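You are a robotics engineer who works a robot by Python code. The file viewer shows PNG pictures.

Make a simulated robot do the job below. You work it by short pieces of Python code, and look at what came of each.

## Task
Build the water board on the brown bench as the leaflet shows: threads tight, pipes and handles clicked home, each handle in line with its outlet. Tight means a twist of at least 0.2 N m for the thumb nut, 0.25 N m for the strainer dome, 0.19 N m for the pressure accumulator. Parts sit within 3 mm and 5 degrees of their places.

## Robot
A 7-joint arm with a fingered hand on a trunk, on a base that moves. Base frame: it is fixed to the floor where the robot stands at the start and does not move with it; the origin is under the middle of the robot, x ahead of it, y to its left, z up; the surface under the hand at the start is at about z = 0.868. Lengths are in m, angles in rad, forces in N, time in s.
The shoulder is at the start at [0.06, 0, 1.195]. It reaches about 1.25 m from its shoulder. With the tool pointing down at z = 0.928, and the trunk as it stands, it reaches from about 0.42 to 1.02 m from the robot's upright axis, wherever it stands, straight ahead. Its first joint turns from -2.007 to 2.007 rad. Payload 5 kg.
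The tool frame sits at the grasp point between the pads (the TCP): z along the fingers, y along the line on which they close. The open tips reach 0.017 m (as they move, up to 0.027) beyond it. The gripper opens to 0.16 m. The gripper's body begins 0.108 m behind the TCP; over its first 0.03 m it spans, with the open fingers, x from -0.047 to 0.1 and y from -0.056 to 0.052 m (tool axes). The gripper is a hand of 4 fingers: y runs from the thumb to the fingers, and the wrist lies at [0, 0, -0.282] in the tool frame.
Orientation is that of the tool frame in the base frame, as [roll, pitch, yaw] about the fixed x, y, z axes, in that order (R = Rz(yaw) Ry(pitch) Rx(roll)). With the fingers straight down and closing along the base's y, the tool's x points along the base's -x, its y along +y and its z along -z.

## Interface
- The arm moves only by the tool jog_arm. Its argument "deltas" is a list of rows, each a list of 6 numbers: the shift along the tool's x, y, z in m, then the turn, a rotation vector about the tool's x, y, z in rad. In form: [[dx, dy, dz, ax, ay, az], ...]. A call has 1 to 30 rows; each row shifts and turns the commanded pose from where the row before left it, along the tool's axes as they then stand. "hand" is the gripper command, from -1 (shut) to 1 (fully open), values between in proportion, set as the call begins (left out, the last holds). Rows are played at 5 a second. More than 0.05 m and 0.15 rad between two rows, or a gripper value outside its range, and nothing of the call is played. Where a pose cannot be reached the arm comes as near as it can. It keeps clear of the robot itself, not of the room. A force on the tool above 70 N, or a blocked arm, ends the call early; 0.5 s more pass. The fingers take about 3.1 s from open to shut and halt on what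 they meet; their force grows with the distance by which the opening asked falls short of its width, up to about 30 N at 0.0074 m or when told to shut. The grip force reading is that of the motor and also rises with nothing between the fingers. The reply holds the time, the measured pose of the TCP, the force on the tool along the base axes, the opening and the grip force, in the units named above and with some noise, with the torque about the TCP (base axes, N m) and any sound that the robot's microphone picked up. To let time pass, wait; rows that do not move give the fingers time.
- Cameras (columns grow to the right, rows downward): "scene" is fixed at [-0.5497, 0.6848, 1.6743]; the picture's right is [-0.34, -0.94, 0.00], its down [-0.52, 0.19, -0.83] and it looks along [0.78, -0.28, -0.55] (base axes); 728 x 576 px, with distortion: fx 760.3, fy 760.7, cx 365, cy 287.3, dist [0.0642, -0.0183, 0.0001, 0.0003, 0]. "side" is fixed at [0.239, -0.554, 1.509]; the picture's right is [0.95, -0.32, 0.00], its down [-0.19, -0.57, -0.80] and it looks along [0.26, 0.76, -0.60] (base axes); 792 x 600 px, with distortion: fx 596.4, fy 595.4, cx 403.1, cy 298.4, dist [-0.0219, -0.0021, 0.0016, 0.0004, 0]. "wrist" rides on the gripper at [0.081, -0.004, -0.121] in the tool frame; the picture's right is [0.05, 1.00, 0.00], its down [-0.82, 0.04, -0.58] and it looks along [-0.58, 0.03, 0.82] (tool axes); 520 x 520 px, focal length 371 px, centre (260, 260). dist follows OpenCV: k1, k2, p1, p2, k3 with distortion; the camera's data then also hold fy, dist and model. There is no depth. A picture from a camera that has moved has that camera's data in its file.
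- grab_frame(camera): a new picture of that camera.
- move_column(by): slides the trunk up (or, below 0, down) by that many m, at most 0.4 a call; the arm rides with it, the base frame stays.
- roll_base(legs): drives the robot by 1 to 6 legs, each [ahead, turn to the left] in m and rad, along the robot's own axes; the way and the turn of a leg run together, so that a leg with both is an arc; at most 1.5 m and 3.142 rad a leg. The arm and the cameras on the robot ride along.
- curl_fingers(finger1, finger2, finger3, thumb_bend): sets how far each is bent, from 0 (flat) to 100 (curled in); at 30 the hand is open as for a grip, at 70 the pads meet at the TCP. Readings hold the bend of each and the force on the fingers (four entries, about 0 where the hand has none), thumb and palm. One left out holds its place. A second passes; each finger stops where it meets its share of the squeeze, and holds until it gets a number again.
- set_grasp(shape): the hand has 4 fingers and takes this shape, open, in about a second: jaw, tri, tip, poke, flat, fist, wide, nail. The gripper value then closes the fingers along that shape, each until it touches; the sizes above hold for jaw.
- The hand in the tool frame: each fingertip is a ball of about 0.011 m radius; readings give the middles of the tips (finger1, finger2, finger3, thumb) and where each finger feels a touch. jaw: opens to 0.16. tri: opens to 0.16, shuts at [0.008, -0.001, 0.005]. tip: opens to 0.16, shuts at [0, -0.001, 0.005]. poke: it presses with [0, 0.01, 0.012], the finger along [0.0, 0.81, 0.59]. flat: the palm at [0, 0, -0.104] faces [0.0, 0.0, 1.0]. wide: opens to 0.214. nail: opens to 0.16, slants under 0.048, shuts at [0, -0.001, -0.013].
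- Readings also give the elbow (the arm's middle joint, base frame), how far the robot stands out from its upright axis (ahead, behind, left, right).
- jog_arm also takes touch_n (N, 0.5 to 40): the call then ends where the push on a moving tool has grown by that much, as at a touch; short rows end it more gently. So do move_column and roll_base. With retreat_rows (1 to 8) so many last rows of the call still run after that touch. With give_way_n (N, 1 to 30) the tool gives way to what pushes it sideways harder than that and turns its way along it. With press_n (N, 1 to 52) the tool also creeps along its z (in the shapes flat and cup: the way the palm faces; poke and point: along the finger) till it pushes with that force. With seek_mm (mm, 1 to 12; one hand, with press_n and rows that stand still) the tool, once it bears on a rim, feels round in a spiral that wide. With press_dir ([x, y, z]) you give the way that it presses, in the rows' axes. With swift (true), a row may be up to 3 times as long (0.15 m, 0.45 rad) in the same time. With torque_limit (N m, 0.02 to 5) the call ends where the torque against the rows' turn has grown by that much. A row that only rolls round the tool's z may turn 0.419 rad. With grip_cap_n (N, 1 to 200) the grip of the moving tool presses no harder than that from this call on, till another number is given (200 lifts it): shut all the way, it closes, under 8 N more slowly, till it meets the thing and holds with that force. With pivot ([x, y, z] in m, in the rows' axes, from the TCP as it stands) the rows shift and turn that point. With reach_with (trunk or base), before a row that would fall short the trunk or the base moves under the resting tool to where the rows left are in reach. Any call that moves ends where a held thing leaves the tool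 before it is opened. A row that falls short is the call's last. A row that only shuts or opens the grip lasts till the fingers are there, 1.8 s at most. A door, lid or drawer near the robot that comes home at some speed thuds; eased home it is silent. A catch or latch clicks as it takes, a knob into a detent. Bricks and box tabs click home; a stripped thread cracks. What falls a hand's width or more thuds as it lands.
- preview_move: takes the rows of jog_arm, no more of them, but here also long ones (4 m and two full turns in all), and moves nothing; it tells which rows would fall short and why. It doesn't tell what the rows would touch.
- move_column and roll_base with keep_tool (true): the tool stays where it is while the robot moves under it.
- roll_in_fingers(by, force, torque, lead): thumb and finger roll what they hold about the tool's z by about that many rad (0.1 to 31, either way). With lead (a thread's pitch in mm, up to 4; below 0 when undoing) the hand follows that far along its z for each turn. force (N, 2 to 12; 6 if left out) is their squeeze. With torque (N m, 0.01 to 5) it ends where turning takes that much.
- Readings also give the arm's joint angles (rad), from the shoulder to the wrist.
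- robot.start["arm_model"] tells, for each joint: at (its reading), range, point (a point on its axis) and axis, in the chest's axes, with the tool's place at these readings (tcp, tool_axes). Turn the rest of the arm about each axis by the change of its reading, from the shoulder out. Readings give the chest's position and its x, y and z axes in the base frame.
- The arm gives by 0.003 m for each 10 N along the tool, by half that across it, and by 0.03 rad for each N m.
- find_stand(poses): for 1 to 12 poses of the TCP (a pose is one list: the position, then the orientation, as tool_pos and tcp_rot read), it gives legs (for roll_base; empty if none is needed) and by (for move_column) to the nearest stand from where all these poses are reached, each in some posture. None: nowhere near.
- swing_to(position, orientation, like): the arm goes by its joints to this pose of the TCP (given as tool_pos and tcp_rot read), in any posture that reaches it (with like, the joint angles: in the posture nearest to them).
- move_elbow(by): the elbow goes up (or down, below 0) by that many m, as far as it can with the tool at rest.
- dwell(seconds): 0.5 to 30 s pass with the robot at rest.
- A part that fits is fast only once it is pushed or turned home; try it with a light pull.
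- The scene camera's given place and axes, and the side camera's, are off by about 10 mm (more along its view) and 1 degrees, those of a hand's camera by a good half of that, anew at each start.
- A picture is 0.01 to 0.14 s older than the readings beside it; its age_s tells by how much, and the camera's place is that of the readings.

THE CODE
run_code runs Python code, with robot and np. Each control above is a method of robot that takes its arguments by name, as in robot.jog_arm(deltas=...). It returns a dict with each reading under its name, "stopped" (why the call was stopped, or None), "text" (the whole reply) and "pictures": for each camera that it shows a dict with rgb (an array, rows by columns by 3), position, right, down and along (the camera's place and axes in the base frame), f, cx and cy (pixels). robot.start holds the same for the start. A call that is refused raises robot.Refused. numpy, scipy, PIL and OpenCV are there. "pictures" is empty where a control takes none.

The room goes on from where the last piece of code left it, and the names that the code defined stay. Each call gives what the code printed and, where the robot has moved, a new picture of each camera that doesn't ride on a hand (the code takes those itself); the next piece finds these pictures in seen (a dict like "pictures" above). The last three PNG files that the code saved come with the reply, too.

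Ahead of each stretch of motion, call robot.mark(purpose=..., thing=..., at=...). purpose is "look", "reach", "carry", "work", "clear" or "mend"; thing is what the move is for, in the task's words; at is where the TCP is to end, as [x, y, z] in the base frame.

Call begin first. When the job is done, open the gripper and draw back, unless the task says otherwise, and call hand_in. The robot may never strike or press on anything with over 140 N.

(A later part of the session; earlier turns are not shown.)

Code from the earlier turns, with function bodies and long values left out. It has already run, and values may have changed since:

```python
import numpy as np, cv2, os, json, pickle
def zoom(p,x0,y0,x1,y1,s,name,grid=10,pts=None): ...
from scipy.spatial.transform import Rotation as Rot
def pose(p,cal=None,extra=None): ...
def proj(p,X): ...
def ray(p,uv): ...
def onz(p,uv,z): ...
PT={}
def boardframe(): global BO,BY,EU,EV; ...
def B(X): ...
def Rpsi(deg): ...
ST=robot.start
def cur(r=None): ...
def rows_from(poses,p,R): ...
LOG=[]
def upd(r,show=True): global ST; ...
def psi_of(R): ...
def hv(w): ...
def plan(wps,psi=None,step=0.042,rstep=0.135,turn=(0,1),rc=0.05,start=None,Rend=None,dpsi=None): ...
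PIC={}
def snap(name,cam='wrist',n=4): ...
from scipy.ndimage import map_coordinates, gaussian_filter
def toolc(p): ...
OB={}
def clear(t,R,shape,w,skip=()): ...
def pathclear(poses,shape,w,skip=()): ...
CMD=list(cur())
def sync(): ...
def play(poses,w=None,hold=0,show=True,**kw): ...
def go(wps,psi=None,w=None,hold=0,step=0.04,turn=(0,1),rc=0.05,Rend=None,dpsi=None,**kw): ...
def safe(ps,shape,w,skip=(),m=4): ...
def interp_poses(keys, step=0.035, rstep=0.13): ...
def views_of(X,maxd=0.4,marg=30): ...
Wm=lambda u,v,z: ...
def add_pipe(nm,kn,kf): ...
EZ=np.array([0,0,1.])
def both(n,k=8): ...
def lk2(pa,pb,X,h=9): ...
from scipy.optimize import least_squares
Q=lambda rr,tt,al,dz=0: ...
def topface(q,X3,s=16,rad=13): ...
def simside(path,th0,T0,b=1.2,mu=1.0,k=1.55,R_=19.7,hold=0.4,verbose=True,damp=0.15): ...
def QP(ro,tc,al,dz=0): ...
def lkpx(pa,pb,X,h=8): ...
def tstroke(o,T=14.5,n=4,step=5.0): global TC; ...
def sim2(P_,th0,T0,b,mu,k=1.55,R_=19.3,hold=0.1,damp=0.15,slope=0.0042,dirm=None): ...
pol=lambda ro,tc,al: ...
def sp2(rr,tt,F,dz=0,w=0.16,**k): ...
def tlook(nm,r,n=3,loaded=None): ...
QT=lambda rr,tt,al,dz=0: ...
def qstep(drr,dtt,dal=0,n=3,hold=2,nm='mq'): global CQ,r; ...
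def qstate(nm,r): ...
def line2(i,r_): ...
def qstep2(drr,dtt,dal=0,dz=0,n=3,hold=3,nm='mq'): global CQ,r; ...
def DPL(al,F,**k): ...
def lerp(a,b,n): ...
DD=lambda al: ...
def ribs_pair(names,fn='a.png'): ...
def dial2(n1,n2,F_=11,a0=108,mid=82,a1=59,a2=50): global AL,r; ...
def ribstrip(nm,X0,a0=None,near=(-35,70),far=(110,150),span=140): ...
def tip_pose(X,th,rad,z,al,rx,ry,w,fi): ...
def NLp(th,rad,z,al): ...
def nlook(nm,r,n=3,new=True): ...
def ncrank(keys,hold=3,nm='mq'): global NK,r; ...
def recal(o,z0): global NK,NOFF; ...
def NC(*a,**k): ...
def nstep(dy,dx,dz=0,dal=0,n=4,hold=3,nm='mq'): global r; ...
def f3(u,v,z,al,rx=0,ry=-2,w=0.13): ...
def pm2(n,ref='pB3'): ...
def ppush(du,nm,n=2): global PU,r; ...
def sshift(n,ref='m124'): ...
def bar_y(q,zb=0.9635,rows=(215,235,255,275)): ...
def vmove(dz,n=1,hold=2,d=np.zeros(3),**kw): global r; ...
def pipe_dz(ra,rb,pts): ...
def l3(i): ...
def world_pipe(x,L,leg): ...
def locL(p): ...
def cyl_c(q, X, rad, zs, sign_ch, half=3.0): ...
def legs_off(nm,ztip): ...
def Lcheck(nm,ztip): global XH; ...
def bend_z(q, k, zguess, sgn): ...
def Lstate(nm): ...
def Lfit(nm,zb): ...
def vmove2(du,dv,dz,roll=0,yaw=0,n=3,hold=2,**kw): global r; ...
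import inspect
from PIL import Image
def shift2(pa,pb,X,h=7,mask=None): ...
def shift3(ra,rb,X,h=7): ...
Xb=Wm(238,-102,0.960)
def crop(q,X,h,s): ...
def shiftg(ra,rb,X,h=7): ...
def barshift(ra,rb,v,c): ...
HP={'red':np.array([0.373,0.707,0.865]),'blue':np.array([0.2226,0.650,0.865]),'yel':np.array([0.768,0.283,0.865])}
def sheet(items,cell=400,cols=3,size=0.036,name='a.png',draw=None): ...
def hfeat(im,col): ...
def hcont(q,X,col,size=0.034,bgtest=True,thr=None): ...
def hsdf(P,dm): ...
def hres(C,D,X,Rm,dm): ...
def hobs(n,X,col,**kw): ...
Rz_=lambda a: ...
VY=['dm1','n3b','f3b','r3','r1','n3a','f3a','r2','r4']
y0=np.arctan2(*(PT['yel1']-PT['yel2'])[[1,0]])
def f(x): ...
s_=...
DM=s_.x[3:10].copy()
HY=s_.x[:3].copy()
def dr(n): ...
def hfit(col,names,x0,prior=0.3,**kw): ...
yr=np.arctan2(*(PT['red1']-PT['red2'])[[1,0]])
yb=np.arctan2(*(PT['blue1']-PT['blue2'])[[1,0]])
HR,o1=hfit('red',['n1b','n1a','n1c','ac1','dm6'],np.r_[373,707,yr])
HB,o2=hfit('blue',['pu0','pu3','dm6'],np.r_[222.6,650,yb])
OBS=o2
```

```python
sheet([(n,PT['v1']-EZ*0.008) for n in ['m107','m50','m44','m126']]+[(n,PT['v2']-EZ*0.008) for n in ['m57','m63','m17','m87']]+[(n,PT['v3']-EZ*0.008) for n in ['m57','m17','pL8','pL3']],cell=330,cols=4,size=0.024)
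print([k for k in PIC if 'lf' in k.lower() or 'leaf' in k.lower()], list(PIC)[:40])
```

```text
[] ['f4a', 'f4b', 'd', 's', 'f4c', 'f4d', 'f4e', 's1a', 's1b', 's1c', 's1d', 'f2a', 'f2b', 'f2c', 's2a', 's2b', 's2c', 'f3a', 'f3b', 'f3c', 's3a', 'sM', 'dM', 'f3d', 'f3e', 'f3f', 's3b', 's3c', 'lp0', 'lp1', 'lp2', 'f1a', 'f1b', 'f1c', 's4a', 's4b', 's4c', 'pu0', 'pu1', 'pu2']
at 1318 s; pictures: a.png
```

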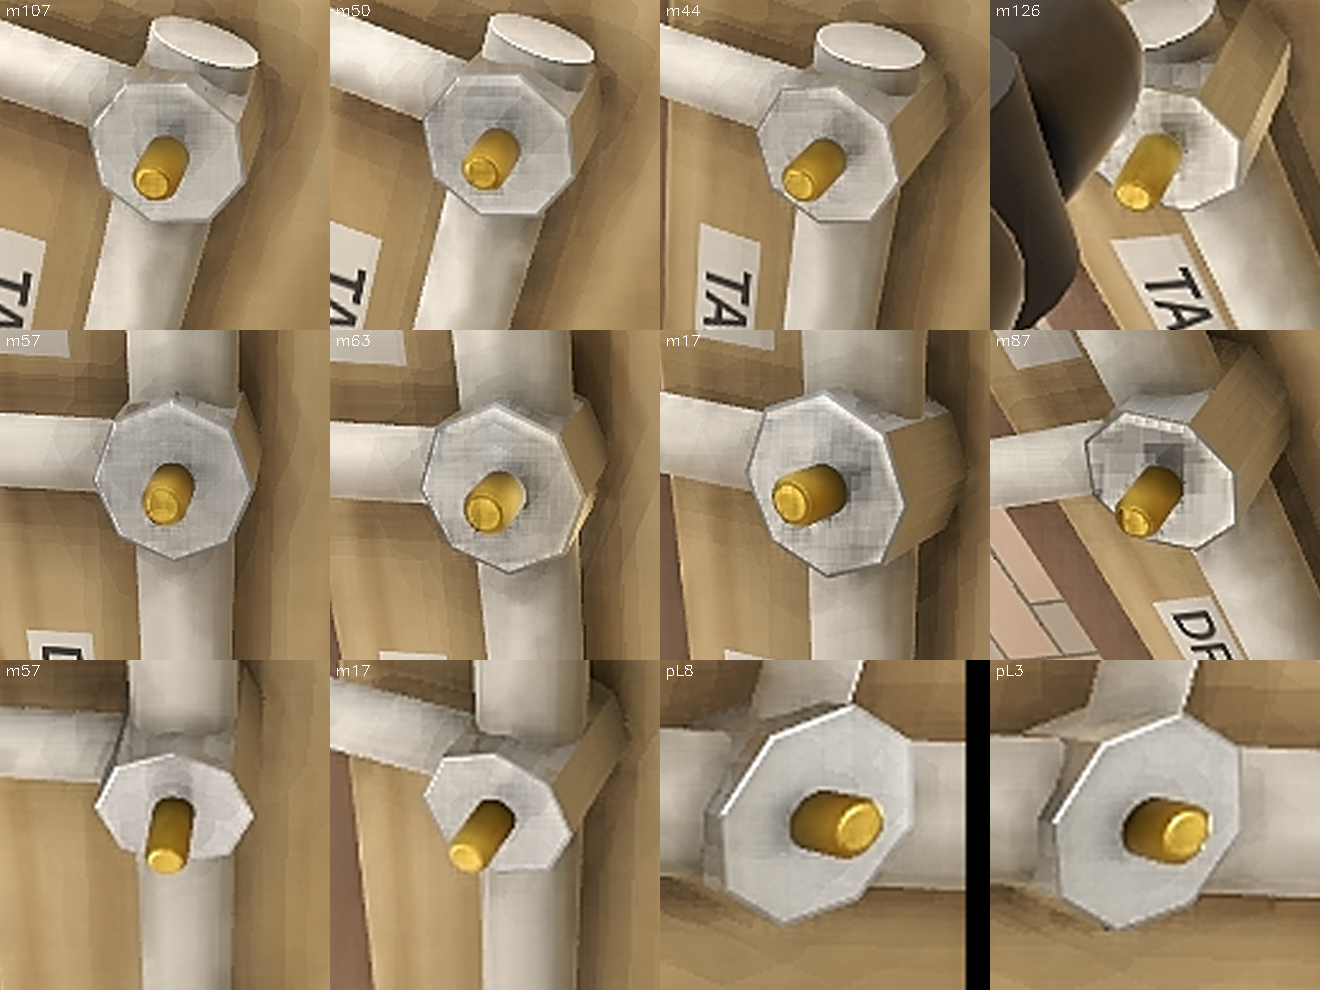

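```python
n_=0
for i,x in enumerate(LOG):
    if x.get('shape')=='tip' and x.get('touch') and x['finger forces'][4]>2:
        if n_%4==0: print(i,round(x['time']),'w%.1f'%(x['gripper_width']*1000),x['finger forces'][:5],(np.array(x['fingertips'])*1000).round(1).tolist(),[None if t is None else (np.array(t)*1000).round(1).tolist() for t in x['touch']])
        n_+=1
print(n_, set(x.get('shape') for x in LOG))
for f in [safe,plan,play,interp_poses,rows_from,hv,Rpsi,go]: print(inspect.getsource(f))
print({k:len(v) for k,v in OB.items()})
```

```text
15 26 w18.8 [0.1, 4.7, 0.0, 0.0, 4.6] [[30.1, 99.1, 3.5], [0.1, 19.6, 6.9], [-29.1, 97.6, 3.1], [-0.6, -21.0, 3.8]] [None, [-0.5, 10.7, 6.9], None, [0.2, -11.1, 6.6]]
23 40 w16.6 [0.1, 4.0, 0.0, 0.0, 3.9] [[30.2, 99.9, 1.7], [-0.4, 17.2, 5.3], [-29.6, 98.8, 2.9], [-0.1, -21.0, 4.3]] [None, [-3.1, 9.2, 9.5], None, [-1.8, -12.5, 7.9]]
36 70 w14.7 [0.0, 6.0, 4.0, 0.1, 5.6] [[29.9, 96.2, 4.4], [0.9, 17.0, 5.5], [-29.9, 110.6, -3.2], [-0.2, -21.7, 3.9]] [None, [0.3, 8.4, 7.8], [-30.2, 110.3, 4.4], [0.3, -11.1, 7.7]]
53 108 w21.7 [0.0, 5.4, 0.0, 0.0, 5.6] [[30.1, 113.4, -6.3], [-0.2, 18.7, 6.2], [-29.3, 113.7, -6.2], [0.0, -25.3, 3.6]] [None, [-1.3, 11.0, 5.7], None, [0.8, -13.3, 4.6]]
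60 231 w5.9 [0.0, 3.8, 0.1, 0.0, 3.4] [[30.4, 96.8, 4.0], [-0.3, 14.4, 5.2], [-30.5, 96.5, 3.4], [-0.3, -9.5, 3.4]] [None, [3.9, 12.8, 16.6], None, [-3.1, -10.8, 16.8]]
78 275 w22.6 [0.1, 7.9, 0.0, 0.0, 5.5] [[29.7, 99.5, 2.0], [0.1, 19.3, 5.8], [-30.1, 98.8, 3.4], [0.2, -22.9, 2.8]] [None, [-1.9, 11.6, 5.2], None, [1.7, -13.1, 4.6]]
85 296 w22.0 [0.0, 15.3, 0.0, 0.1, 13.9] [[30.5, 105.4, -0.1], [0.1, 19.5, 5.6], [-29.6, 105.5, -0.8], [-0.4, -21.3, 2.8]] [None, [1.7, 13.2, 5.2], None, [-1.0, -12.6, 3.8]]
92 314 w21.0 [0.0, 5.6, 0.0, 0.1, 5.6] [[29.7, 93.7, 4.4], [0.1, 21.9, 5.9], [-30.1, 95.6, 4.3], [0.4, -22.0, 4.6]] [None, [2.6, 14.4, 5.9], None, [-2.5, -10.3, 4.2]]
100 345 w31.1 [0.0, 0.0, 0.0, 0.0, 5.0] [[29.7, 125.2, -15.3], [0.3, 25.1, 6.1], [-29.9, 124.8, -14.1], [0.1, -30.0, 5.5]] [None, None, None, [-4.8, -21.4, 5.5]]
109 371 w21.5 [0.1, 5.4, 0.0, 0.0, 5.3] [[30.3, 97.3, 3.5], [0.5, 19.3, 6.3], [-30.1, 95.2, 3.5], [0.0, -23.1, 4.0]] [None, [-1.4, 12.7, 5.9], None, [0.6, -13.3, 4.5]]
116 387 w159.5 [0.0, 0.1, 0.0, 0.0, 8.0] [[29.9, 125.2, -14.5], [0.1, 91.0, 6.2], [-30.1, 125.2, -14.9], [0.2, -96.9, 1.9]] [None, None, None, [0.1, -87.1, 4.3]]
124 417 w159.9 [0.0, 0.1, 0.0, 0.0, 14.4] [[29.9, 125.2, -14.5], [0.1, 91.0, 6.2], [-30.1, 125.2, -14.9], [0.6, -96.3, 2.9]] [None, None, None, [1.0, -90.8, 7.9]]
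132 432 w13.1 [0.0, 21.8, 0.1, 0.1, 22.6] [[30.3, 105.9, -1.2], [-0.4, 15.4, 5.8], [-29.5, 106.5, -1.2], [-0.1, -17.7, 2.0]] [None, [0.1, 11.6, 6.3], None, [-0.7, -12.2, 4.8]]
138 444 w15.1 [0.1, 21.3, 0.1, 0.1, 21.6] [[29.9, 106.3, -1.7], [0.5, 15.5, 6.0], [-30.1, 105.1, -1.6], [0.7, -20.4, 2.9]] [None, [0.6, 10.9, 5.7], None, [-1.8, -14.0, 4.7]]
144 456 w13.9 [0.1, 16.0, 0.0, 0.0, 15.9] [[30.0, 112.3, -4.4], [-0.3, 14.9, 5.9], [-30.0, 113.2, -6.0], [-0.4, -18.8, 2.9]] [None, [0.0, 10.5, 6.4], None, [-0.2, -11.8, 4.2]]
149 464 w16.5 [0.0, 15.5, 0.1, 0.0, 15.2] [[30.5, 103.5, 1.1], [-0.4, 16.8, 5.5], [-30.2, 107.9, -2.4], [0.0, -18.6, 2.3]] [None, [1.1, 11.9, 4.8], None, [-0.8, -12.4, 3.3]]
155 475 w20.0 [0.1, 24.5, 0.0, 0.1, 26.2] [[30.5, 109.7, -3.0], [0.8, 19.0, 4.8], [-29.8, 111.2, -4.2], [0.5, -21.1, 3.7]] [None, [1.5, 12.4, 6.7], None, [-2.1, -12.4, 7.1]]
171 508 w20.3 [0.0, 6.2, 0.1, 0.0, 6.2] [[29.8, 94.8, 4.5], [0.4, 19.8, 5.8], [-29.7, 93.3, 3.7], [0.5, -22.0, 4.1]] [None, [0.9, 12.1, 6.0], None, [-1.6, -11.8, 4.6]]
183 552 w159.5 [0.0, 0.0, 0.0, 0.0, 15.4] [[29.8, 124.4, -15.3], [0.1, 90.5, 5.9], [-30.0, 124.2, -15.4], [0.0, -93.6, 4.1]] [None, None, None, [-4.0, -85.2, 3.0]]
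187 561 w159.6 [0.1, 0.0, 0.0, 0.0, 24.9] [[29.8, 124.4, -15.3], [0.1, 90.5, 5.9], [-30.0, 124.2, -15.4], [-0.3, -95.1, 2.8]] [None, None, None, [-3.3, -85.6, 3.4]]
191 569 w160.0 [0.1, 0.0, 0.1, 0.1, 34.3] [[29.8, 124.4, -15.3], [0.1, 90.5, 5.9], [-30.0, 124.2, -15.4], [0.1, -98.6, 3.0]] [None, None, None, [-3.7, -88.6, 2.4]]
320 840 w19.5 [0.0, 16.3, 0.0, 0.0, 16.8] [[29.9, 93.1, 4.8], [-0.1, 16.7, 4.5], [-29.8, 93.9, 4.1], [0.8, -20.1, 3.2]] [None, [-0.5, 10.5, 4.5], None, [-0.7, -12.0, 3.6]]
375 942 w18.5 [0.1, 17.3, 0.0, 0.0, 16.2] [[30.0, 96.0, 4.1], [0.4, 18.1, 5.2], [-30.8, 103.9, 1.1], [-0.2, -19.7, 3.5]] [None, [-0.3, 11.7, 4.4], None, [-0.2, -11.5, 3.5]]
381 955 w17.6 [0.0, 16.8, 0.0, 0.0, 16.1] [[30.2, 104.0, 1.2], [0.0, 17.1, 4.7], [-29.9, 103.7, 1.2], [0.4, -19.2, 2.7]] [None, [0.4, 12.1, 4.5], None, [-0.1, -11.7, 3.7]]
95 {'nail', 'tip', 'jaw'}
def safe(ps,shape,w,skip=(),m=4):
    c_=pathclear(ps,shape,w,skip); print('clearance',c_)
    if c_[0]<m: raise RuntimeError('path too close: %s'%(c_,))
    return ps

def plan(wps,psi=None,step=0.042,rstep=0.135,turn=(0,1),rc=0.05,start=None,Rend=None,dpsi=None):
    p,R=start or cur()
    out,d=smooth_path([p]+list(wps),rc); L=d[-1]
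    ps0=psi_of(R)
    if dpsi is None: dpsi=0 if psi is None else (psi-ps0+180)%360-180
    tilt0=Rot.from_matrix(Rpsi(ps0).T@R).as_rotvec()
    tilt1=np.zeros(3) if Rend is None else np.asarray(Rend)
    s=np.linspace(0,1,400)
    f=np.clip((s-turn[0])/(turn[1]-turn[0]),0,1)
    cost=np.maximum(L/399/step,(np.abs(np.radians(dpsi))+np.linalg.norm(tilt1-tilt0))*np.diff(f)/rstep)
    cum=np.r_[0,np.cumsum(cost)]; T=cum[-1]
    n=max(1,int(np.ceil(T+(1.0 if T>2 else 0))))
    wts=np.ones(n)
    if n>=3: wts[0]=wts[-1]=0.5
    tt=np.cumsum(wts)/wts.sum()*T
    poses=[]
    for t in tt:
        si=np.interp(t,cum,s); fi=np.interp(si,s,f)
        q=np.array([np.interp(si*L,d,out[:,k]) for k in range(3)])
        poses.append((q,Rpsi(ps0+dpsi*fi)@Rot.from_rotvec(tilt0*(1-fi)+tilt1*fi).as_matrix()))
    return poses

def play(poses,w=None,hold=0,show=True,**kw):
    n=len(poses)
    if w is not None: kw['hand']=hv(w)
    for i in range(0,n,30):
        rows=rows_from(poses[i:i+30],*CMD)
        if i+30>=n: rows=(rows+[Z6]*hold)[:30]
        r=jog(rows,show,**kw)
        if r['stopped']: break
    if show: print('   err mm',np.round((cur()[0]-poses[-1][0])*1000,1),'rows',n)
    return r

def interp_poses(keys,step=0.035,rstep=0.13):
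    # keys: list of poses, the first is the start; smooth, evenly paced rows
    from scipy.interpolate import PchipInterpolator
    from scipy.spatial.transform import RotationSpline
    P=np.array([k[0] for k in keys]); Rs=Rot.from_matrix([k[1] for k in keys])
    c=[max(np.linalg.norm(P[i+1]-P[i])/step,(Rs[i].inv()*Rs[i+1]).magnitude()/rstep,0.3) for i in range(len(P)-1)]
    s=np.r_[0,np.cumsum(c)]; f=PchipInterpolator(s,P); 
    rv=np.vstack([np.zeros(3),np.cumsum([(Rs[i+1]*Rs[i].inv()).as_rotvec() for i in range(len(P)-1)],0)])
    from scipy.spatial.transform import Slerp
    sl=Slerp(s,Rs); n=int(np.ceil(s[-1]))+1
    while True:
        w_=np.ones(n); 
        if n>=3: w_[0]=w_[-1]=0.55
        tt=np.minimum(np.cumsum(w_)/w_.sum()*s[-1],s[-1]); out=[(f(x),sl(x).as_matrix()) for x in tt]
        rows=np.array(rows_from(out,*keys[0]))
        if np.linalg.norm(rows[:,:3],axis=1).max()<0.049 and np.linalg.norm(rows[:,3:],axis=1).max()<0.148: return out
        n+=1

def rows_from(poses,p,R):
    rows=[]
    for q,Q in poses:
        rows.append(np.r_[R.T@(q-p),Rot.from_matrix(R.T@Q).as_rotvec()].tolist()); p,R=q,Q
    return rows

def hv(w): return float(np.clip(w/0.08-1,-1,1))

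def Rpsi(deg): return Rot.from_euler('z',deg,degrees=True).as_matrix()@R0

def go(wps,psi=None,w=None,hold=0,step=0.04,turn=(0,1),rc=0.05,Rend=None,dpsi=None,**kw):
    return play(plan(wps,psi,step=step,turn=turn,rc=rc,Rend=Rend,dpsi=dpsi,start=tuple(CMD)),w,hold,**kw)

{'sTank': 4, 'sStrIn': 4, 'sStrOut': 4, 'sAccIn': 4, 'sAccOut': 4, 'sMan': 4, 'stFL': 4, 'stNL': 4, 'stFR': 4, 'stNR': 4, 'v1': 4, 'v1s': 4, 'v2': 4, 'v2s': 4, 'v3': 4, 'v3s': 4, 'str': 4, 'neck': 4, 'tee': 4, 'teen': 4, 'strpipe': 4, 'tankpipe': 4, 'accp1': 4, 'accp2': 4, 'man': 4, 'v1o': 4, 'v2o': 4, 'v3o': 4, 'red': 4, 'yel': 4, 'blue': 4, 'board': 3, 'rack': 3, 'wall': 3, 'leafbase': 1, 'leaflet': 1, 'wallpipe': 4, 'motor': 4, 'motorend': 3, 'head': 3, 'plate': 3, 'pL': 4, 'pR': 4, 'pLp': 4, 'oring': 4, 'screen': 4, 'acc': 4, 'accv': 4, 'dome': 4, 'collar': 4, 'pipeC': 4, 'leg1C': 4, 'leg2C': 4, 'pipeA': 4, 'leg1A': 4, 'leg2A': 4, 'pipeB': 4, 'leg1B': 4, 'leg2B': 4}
at 1318 s; pictures: none, as the robot has not moved
```

```python
def vsdf_stem(P,r,zt,zb,ch=0.9):
    d=np.stack([np.hypot(P[...,0],P[...,1])-(r-ch),P[...,2]-(zt-ch)],-1); s=np.linalg.norm(np.maximum(d,0),axis=-1)+np.minimum(d.max(-1),0)-ch
    return np.maximum(s,zb-P[...,2])
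def stem_obs(n,k):
    q=PIC[n]; X=PT[k]-EZ*0.005; O=hcont(q,X,'yel',size=0.0085,bgtest=False,thr=0.16); return (pose(q)[0],np.array([ray(q,uv)[1] for uv in O]),O,n)
def stem_res(C,D,X,r,zt,zb):
    Cl=(C-X)*1000; t0=(np.array([0,0,(zt+zb)/2])-Cl)@D.T; ts=np.arange(-10,10.1,0.15)
    return vsdf_stem(Cl+(t0[:,None]+ts)[...,None]*D[:,None,:],r,zt,zb).min(1)
SV={'v1':['m107','m50','m44','m21','m56'],'v2':['m57','m63','m17','m87','m22'],'v3':['m57','m17','pL8','pL3','m85']}
ALL=[]
for k,ns in SV.items():
    OBS=[stem_obs(n,k) for n in ns]; ALL+=[(o,k) for o in OBS]
    X0=np.r_[PT[k][:2],0.9]
    def f(x):
        e=[stem_res(C-np.array(x[5+3*i:8+3*i])/1000,D,X0+np.r_[x[0],x[1],0]/1000,*x[2:5]) for i,(C,D,O,n) in enumerate(OBS)]
        return np.r_[np.concatenate(e),x[5:]*0.3]
    s_=least_squares(f,np.r_[0,0,3.5,6,-5,np.zeros(3*len(ns))],loss='soft_l1',f_scale=0.15,diff_step=None,jac='3-point')
    print(k,B(X0+np.r_[s_.x[:2],0]/1000).round(1),s_.x[2:5].round(2),s_.x[5:].reshape(-1,3).round(1).tolist(),np.median(np.abs(s_.fun)).round(3))
W_=Image.new('RGB',(1250,750))
for i,(o,k) in enumerate(ALL):
    OBS=[o]; sheet([(o[3],PT[k]-EZ*0.005)],cell=250,cols=1,size=0.014,name='t.png',draw=lambda n:[o[0]+o[1]*0.2]); W_.paste(Image.open('t.png'),((i%5)*250,(i//5)*250))
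import os; os.remove('t.png'); W_.save('a.png')
print(OB['v1'],OB['v1s'],OB['man'],OB['v1o'])
```

```text
v1 [ -61.3 -106.2  900. ] [ 3.23  7.09 -3.1 ] [[-0.1, -0.7, -0.7], [-0.8, -0.0, -1.6], [-0.2, -0.4, 0.4], [0.4, 1.4, 0.1], [0.7, 0.3, 2.1]] 0.053
v2 [  39.2 -106.7  900. ] [ 3.29  5.96 -4.42] [[0.7, 0.5, -1.1], [0.1, -2.2, -4.0], [-0.6, -0.3, 0.7], [0.4, 0.2, 0.0], [-1.2, 0.3, 2.1]] 0.061
v3 [ 139.5 -107.   900. ] [ 3.32  6.01 -4.43] [[0.8, 1.0, 0.2], [-0.7, -0.1, 0.7], [-0.2, -0.6, 0.0], [0.3, 0.1, -0.3], [-0.1, -0.1, -0.8]] 0.048
('cyl', array([ -59.8242, -106.3982]), 13, 896) ('cyl', array([ -59.8242, -106.3982]), 3.5, 907) ('cap', array([ -75., -106.,  882.]), array([ 237., -106.,  882.]), 9) ('cap', array([ -59.8242, -106.    ,  882.    ]), array([ -59.8242, -147.    ,  882.    ]), 6)
at 1318 s; pictures: a.png
```

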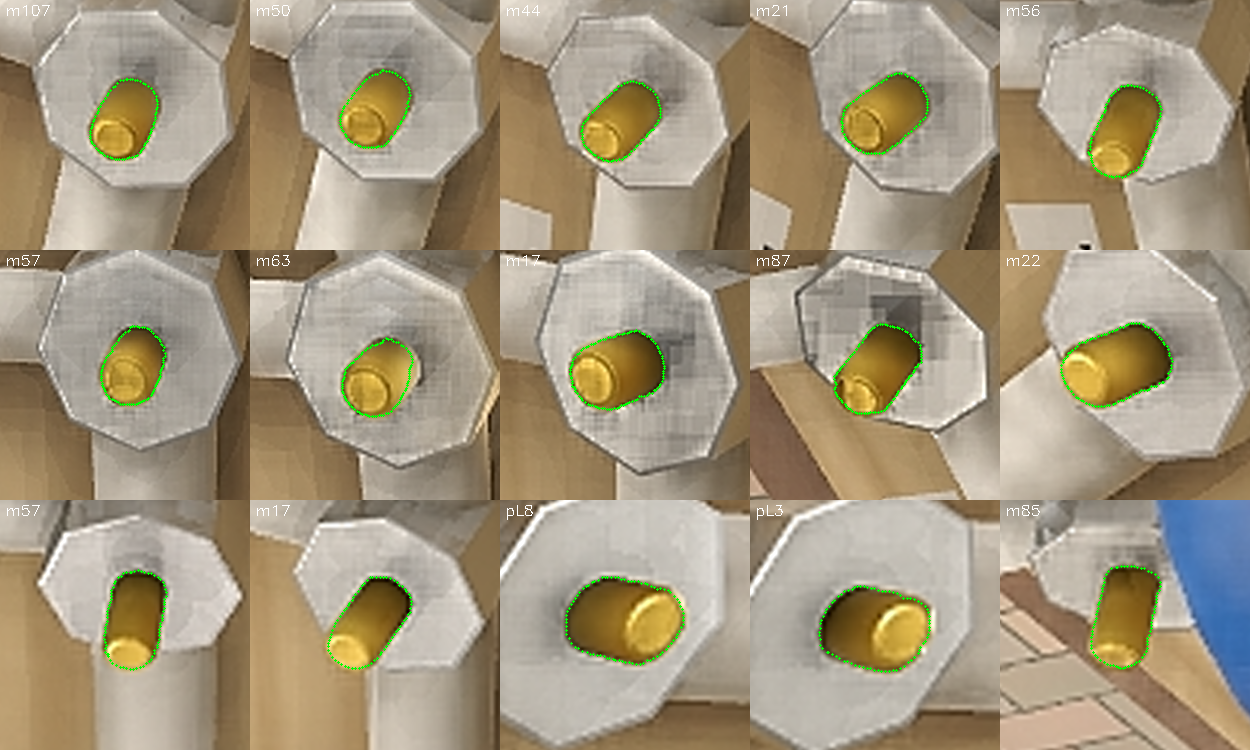

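```python
HT=np.array([-0.05,0,0]); PP=np.array([0,-0.0007,0.005])
def hR(psi): return Rpsi(psi)@Rot.from_rotvec(HT).as_matrix()
def hpose(xy,zbot,psi,up=0):
    R=hR(psi); return (np.r_[xy[0],xy[1],zbot+0.0212+up]-R@PP,R)
print(np.round(hR(23.3),3))
HH={'yel':HY,'blue':HB,'red':HR}; HV={'yel':'v3','blue':'v2','red':'v1'}
p0=cur()
for c in HH:
    g=hpose(HH[c][:2]/1000,0.850,np.degrees(HH[c][2])); v=hpose(PT[HV[c]],0.896,23.3)
    ps=[(p0[0]+EZ*0.1,p0[1]),(g[0]+EZ*0.1,g[1]),g,(g[0]+EZ*0.15,g[1]),(v[0]+EZ*0.1,v[1]),(v[0]+EZ*0.03,v[1]),v,(v[0]-EZ*0.008,v[1])]
    r_=robot.preview_move(deltas=rows_from(ps,*p0)); print(c,g[0].round(3),v[0].round(3),np.hypot(*v[0][:2]).round(3),r_['text'])
```

```text
[[-0.918 -0.395 -0.02 ]
 [-0.396  0.917  0.046]
 [ 0.     0.05  -0.999]]
yel [0.77  0.284 0.876] [0.425 0.03  0.922] 0.426 every row is in reach
fingertips at the last pose, as now bent (base frame): [[0.393, 0.027, 0.912], [0.421, 0.04, 0.912], [0.447, 0.054, 0.912], [0.432, 0.014, 0.913]]
blue [0.224 0.655 0.876] [0.386 0.122 0.922] 0.405 would fall short: row 6, 7, 8 (row 6: joint 4 at its end (1 is at the shoulder); short by 0.047 m and 0.0 rad; the last pose is in reach with the trunk moved by -0.1 m; with reach_with the robot looks for a place from which the rows are in reach)
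fingertips at the last pose, as now bent (base frame): [[0.354, 0.12, 0.911], [0.381, 0.132, 0.912], [0.408, 0.146, 0.912], [0.392, 0.107, 0.913]]
red [0.377 0.71  0.876] [0.347 0.213 0.922] 0.407 would fall short: row 6, 7, 8 (row 6: joint 4 at its end (1 is at the shoulder); short by 0.012 m and 0.0 rad; the last pose is in reach with the trunk moved by -0.05 m; with reach_with the robot looks for a place from which the rows are in reach)
fingertips at the last pose, as now bent (base frame): [[0.315, 0.211, 0.911], [0.342, 0.224, 0.911], [0.369, 0.238, 0.911], [0.353, 0.198, 0.913]]
at 1318 s; pictures: scene, side
```

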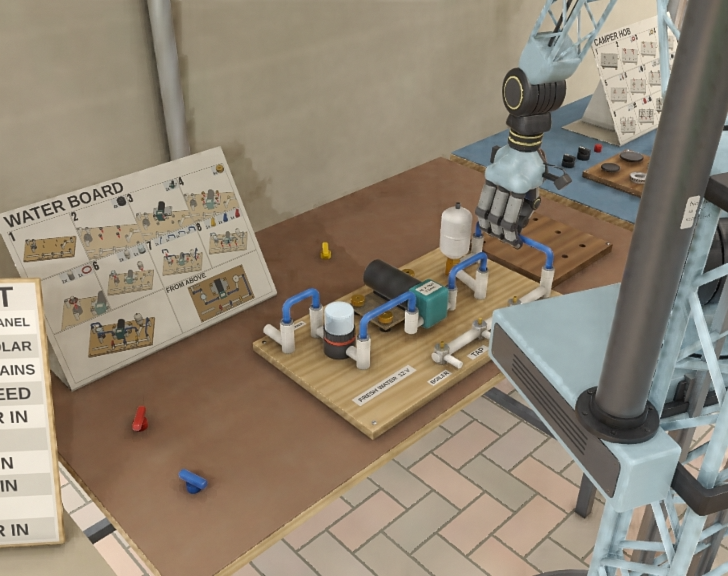

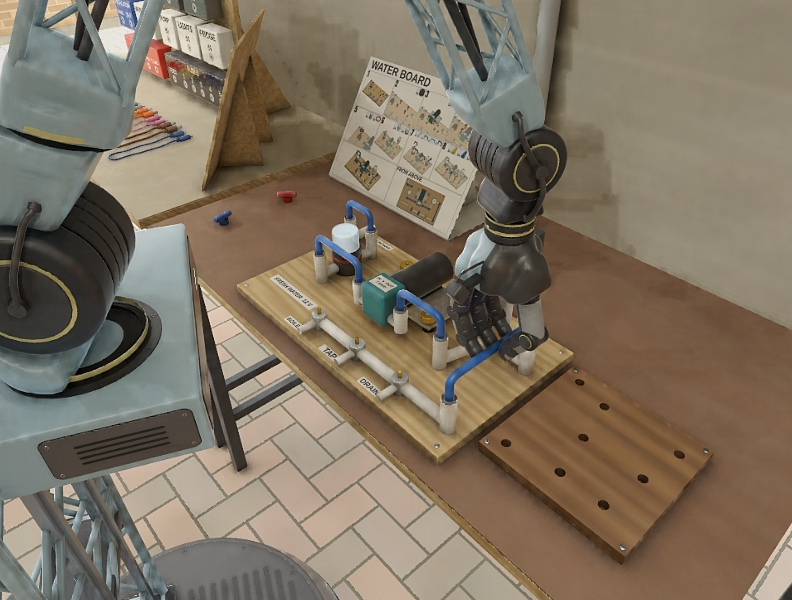

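```python
zoom(PIC['pL51s'],120,200,300,480,4,'a.png',grid=20); zoom(PIC['pL51c'],470,280,680,520,4,'b.png',grid=20)
qs,qc=PIC['pL51s'],PIC['pL51c']
def tri_(a,b):
    (C1,d1),(C2,d2)=ray(qs,np.array(a,float)),ray(qc,np.array(b,float)); A=np.c_[d1,-d2]; t=np.linalg.lstsq(A,C2-C1,rcond=None)[0]; P1=C1+t[0]*d1; P2=C2+t[1]*d2; return ((P1+P2)/2).round(3),np.linalg.norm(P1-P2).round(4)
print(tri_((183,225),(494,316)))
for uv in [(180,232),(300,345),(450,492),(530,575)]: print(uv,onz(qs,np.array(uv,float),0.85).round(3))
```

```text
(array([0.17 , 0.232, 1.085]), np.float64(0.0061))
(180, 232) [0.13  0.646 0.85 ]
(300, 345) [0.307 0.197 0.85 ]
(450, 492) [ 0.435 -0.146  0.85 ]
(530, 575) [ 0.479 -0.278  0.85 ]
at 1318 s; pictures: a.png, b.png
```

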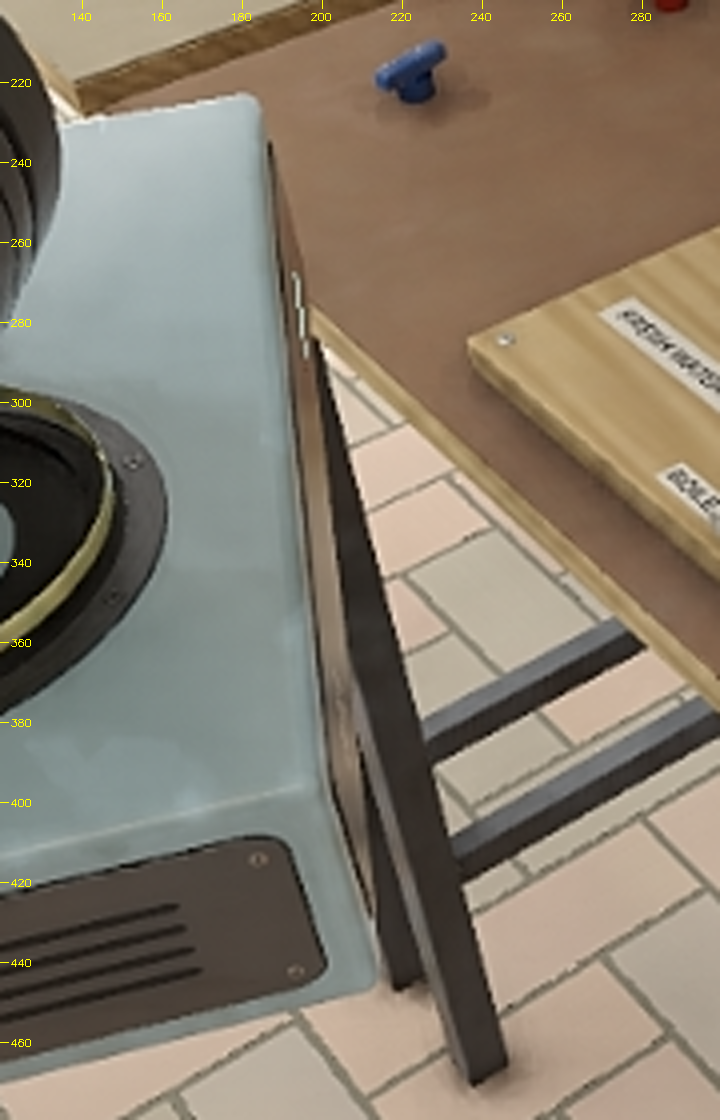

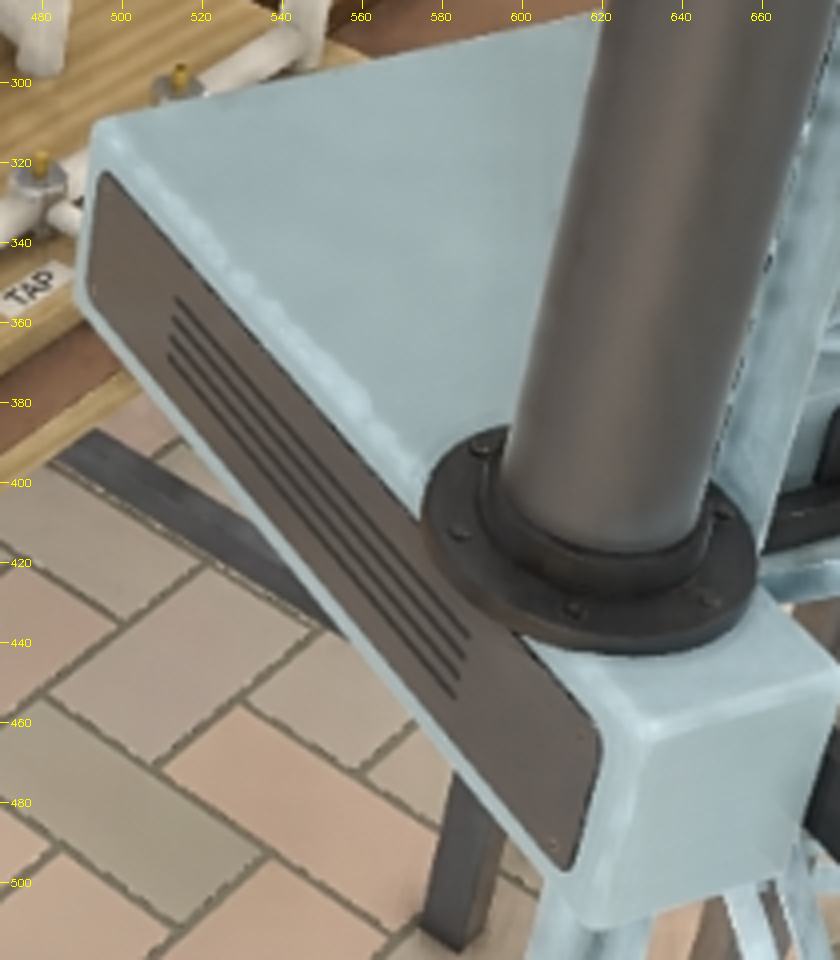

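```python
robot.mark(purpose='clear',thing='long blue pipe',at=[0.545,-0.025,1.085])
vmove2(0.0,0.5,-2.2,n=1,hold=6,hand=hv(0.027))
both('pL52',8); print(shift3('pL36','pL52',Xb,8))
add_pipe('L','sMan','sAccOut')
sync(); t,R=cur()
ps=plan([t+EZ*0.03,t+EZ*0.118-EV*0.008],psi=15,turn=(0.45,1),start=tuple(CMD))
print(len(ps),pathclear(ps,'jaw',0.027,skip=('pipeL',)),clear(t,R,'jaw',0.027,skip=('pipeL',)),clear(*ps[-1],'tip',0.16),clear(*ps[-1],'jaw',0.16))
```

```text
592 t1319.2 (235.9,-11.7,965.2) w26.6 F(-0.0,-0.5,0.9) mz -0.06 ff[0.0, 0.1, 0.1, 0.1] tz[] []  [0.0, 0.01, 0.01]
(array([-0.12,  0.16,  0.18]), 0.24)
4 (8.7, 'acc') (7.4, 'acc') (49.9, 'accv') (47.4, 'accv')
at 1319 s; pictures: scene, side
```

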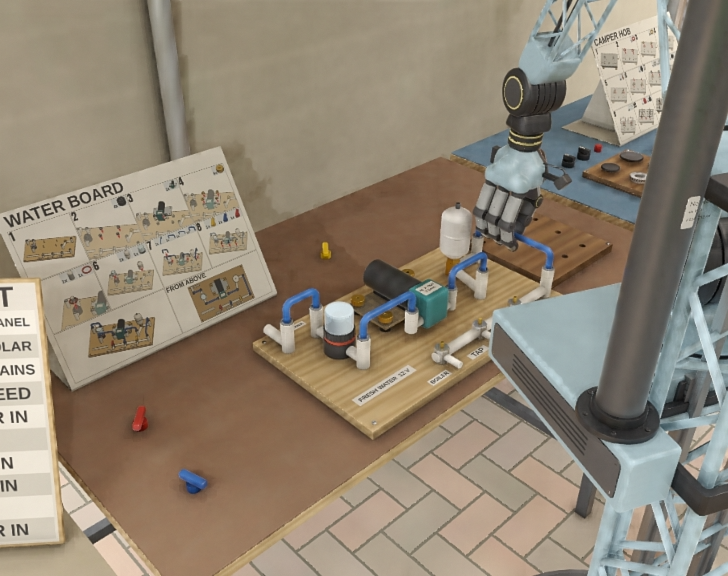

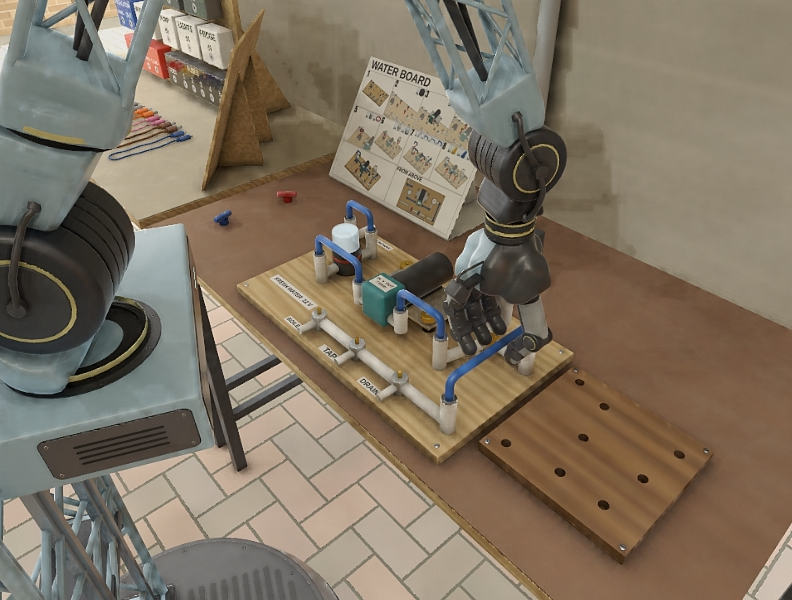

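```python
gY=hpose(HY[:2]/1000,0.850,np.degrees(HY[2]))
print('grasp clearance',[clear(gY[0]+EZ*z,gY[1],'tip',0.03,skip=('yel',)) for z in (0,0.02,0.05,0.1,0.19)],[clear(gY[0],gY[1],'tip',0.012,skip=('yel',))])
ps=plan([t+EZ*0.03,t+EZ*0.112-EV*0.004],psi=17,turn=(0.45,1),start=tuple(CMD))
safe(ps,'jaw',0.027,skip=('pipeL',),m=5)
play(ps,show=False); print(l3(len(LOG)-1))
assert clear(*cur(),'tip',0.16)[0]>25
robot.mark(purpose='reach',thing='yellow handle',at=[round(float(a),4) for a in gY[0]])
upd(robot.set_grasp(shape='tip'),False); print(l3(len(LOG)-1))
ps=plan([gY[0]+EZ*0.195],psi=np.degrees(HY[2]),Rend=HT,start=tuple(CMD),step=0.036)
safe(ps,'tip',0.16,m=10); print(len(ps))
play(ps,w=0.032,show=False); print(l3(len(LOG)-1))
print(clear(cur()[0]-EZ*0.15,cur()[1],'tip',0.06))
```

```text
grasp clearance [(53.9, 'leafbase'), (55.6, 'leaflet'), (46.4, 'leaflet'), (37.3, 'leaflet'), (43.2, 'leaflet')] [(53.9, 'leafbase')]
clearance (8.7, 'acc')
593 t1320.5 (236.3,-15.3,1077.8) w26.8 F(1.1,-0.0,0.3) mz None ff[0.0, 0.0, 0.0, 0.1] tz[] [] 
594 t1321.4 (236.6,-15.4,1077.5) w160.0 F(0.1,0.9,0.6) mz None ff[0.1, 0.0, 0.0, 0.0] tz[] [] 
clearance (41.4, 'accv')
12
595 t1324.3 (44.6,310.1,1073.0) w33.2 F(0.3,1.3,-0.4) mz None ff[0.0, 0.1, 0.0, 0.0] tz[] [] 
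(42.5, 'yel')
at 1324 s; pictures: scene, side
```

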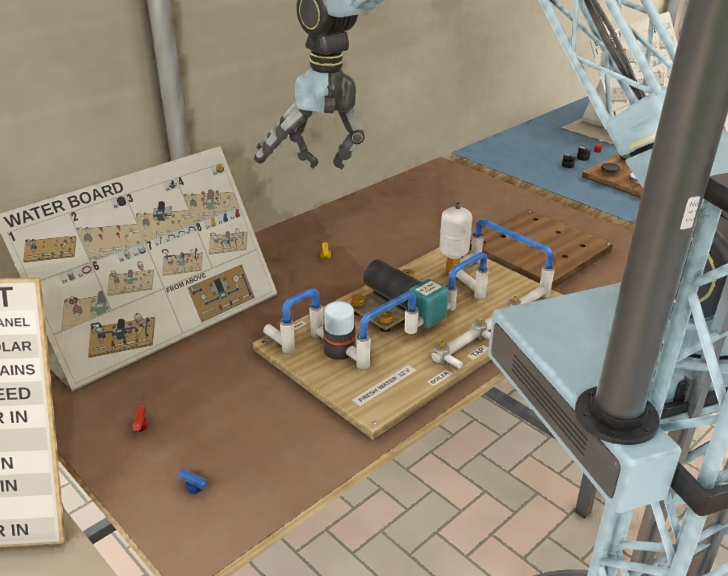

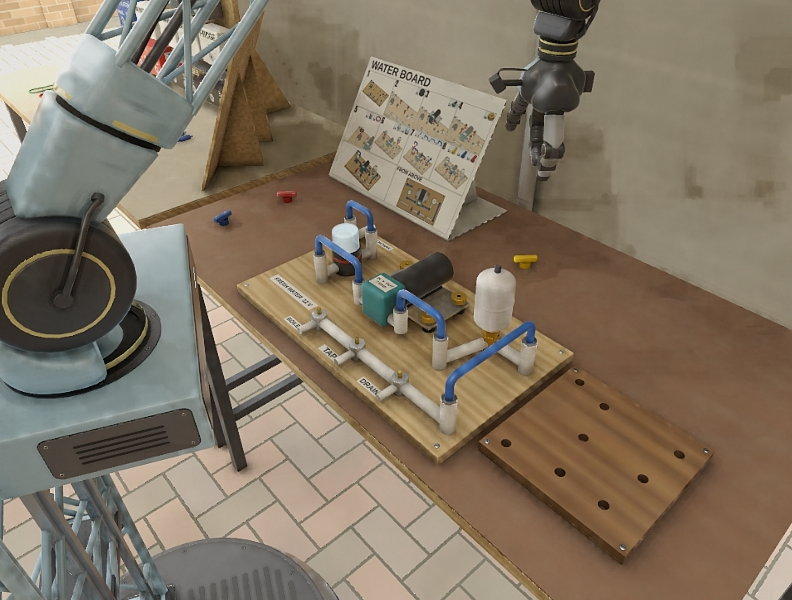

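```python
both('hY0',10)
for kn,kf,sg in [('sMan','sAccOut',1),('sAccOut','sMan',-1)]: print(kn,[bend_z(PIC['hY0'+c],kn,0.965,sg) for c in 'cs'])
upd(robot.move_column(by=-0.15),False); print(l3(len(LOG)-1), ST['chest position']); sync()
q=snap('hY1',n=5); Image.fromarray(q['rgb']).resize((1040,1040),Image.LANCZOS).save('a.png')
x,o=hfit('yel',['hY1'],HY,prior=3); print(x-HY, (cur()[0]-gY[0])*1000, Rot.from_matrix(gY[1].T@cur()[1]).as_rotvec())
```

```text
sMan [np.float64(971.22), np.float64(974.58)]
sAccOut [np.float64(970.42), np.float64(974.37)]
596 t1326.6 (44.0,311.2,920.8) w32.7 F(-0.5,0.3,-0.7) mz None ff[0.1, 0.1, 0.0, 0.0] tz[] []  [0.0005, 0.0007, 1.0494]
yel [767.2 284.8] -16.5 [[0.0, 0.0, 0.0]] 0.091 [113]
[-2.6081  1.5009 -0.0021] [ 1.703  -0.8923 44.5713] [ 0.0024 -0.001   0.0006]
at 1327 s; pictures: scene, side, a.png
```

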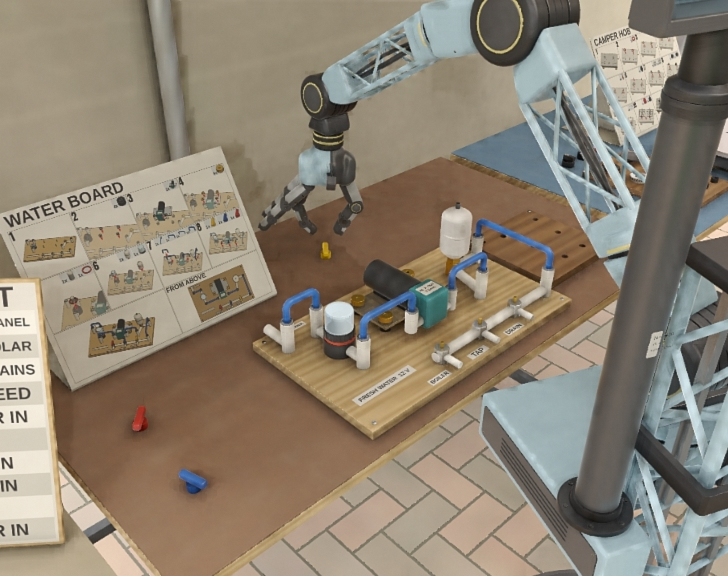

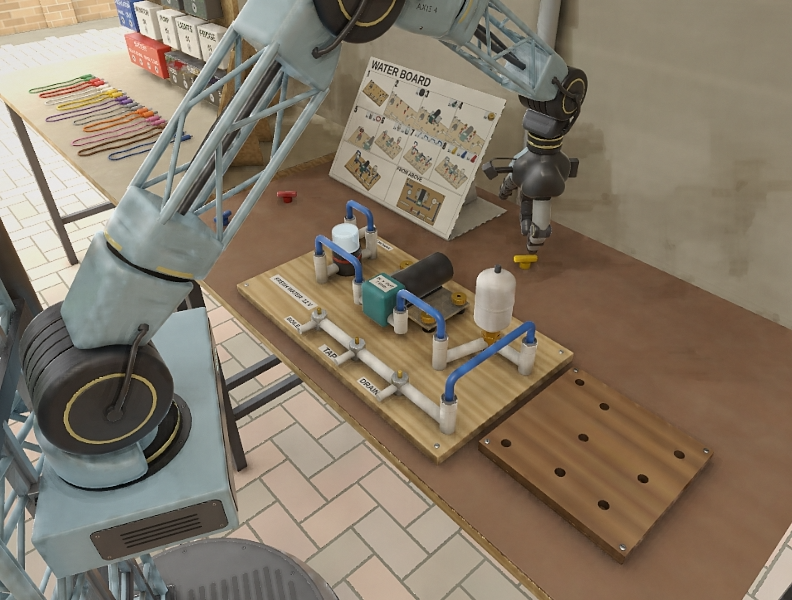

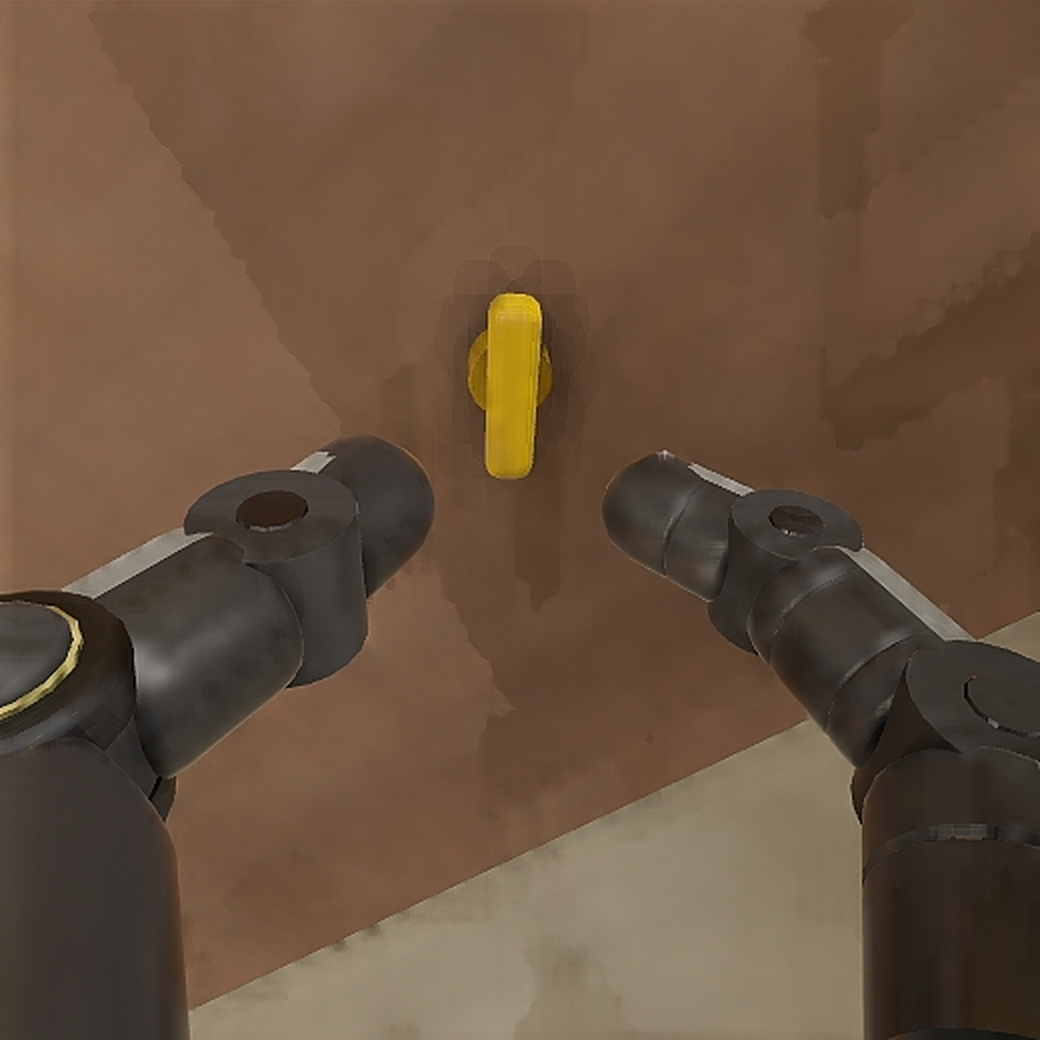

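```python
def hfit6(n,col,X0,Rm0,tiltsig=None,O=None,verbose=True,**kw):
    q=PIC[n]
    if O is None: O=hcont(q,X0+Rm0[:,2]*0.015,col,**kw)
    C=pose(q)[0]; D=np.array([ray(q,uv)[1] for uv in O])
    def f(x):
        e=hres(C,D,X0+x[:3]/1000,Rm0@Rot.from_rotvec(x[3:]).as_matrix(),DM)/0.12
        return np.r_[e,x[3:5]/(tiltsig or 0.3)*4]
    s_=least_squares(f,np.zeros(6),loss='soft_l1',f_scale=1.5,x_scale=[1,1,1,.05,.05,.05],jac='3-point')
    X=X0+s_.x[:3]/1000; Rm=Rm0@Rot.from_rotvec(s_.x[3:]).as_matrix()
    t,R=toolc(q); Xt=R.T@(X+Rm[:,2]*0.0212-t); Rt=R.T@Rm
    if verbose: print(n,'base',(X*1000).round(1),'yaw %.1f'%np.degrees(np.arctan2(Rm[1,0],Rm[0,0])),'axis',Rm[:,2].round(3),'pinch pt in tool',(Xt*1000).round(1),'res %.2f'%(np.median(np.abs(s_.fun))*0.12),len(O))
    return X,Rm,O
X,Rm,O=hfit6('hY1','yel',np.r_[x[:2]/1000,0.85],Rz_(x[2]),tiltsig=0.001)
X2,Rm2,O=hfit6('hY1','yel',np.r_[x[:2]/1000,0.85],Rz_(x[2]))
print(toolc(q)[0],cur()[0],ST['robot x, y, heading'])
both('hY1',6)
for Xp in [Wm(238,-107,0.90),Wm(-232,93,0.91),HP['red']]: print([lk2(PIC['hY0'+c],PIC['hY1'+c],Xp,h=9) for c in 'sc'],[lk2(PIC['m0'+c],PIC['hY1'+c],Xp,h=9) for c in 'sc'])
print([lk2(PIC['m123'+c],PIC['hY0'+c],HP['yel'],h=9) for c in 'sc'])
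for n in ['n3a','dm1','r1']: hfit6(n,'yel',np.r_[HY[:2]/1000,0.85],Rz_(HY[2]),tiltsig=0.001)
```

```text
hY1 base [767.  284.8 850.5] yaw -16.5 axis [0. 0. 1.] pinch pt in tool [ 2.3 -2.3 50. ] res 0.11 113
hY1 base [767.1 284.6 850.3] yaw -16.6 axis [-0.002  0.013  1.   ] pinch pt in tool [ 2.3 -2.2 50.2] res 0.11 113
[0.7691 0.2842 0.9218] [0.7716 0.2828 0.9208] [0.0013, 0.0026, -0.004]
[array([-0.01,  0.09,  0.95]), array([0.  , 0.01, 1.  ])] [array([-0.29,  0.36,  0.87]), array([0.11, 0.06, 0.99])]
[array([-0.03, -0.02,  0.99]), array([0.01, 0.01, 1.  ])] [array([-0.01, -0.03,  0.99]), array([-0.04, -0.07,  1.  ])]
[array([-0.23,  0.04,  0.99]), array([-0.06, -0.02,  1.  ])] [array([-0.12,  0.01,  0.99]), array([-0.1 , -0.03,  1.  ])]
[array([-0.  , -0.08,  0.98]), array([-0.13, -0.06,  0.98])]
n3a base [769.7 282.7 849.1] yaw -16.9 axis [ 0. -0.  1.] pinch pt in tool [-77.3 -30.4  26.2] res 0.10 116
dm1 base [769.7 283.1 850.8] yaw -15.8 axis [-0. -0.  1.] pinch pt in tool [29.8 85.2 62.6] res 0.10 111
r1 base [769.2 283.6 850.6] yaw -16.2 axis [-0. -0.  1.] pinch pt in tool [-103.1    9.9   22.5] res 0.05 115
at 1327 s; pictures: none, as the robot has not moved
```

```python
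def rel_target(n,X,Rm,up=0.0):
    # pose (in the command frame) that puts the pinch on the handle seen in picture n
    t,R=toolc(PIC[n]); yaw=np.degrees(np.arctan2(Rm[1,0],Rm[0,0])); yaw=(yaw-psi_of(R)+90)%180-90+psi_of(R)
    Rg=hR(yaw); tg=X+EZ*(0.0212+up)-Rg@PP
    return CMD[0]+(tg-t),(Rg@R.T)@CMD[1]
tg,Rg=rel_target('hY1',X,Rm)
ps=lerp(tuple(CMD),(tg,Rg),3) if False else interp_poses([tuple(CMD),(tg+EZ*0.015,Rg),(tg,Rg)],step=0.025)
print(len(ps),(tg-CMD[0])*1000)
play(ps,w=0.022,hold=1,show=False); print(l3(len(LOG)-1))
q=snap('hY2',n=5); Image.fromarray(q['rgb'][130:390,130:390]).resize((1040,1040),Image.LANCZOS).save('a.png')
X,Rm,O=hfit6('hY2','yel',X,Rm,tiltsig=0.001); print(ST['fingertips'])
```

```text
3 [ -2.0343   1.0077 -45.0776]
597 t1327.7 (43.3,309.3,876.3) w19.9 F(-0.4,0.3,-0.1) mz None ff[0.1, 0.1, 0.1, 0.0] tz[] [] 
hY2 base [767.6 282.7 851.5] yaw -16.6 axis [0. 0. 1.] pinch pt in tool [ 1.3 -1.4  2.9] res 0.15 87
[[0.0303, 0.1232, -0.0145], [0.0, 0.0189, 0.0058], [-0.0298, 0.1232, -0.0132], [0.0003, -0.0214, 0.0038]]
at 1328 s; pictures: scene, side, a.png
```

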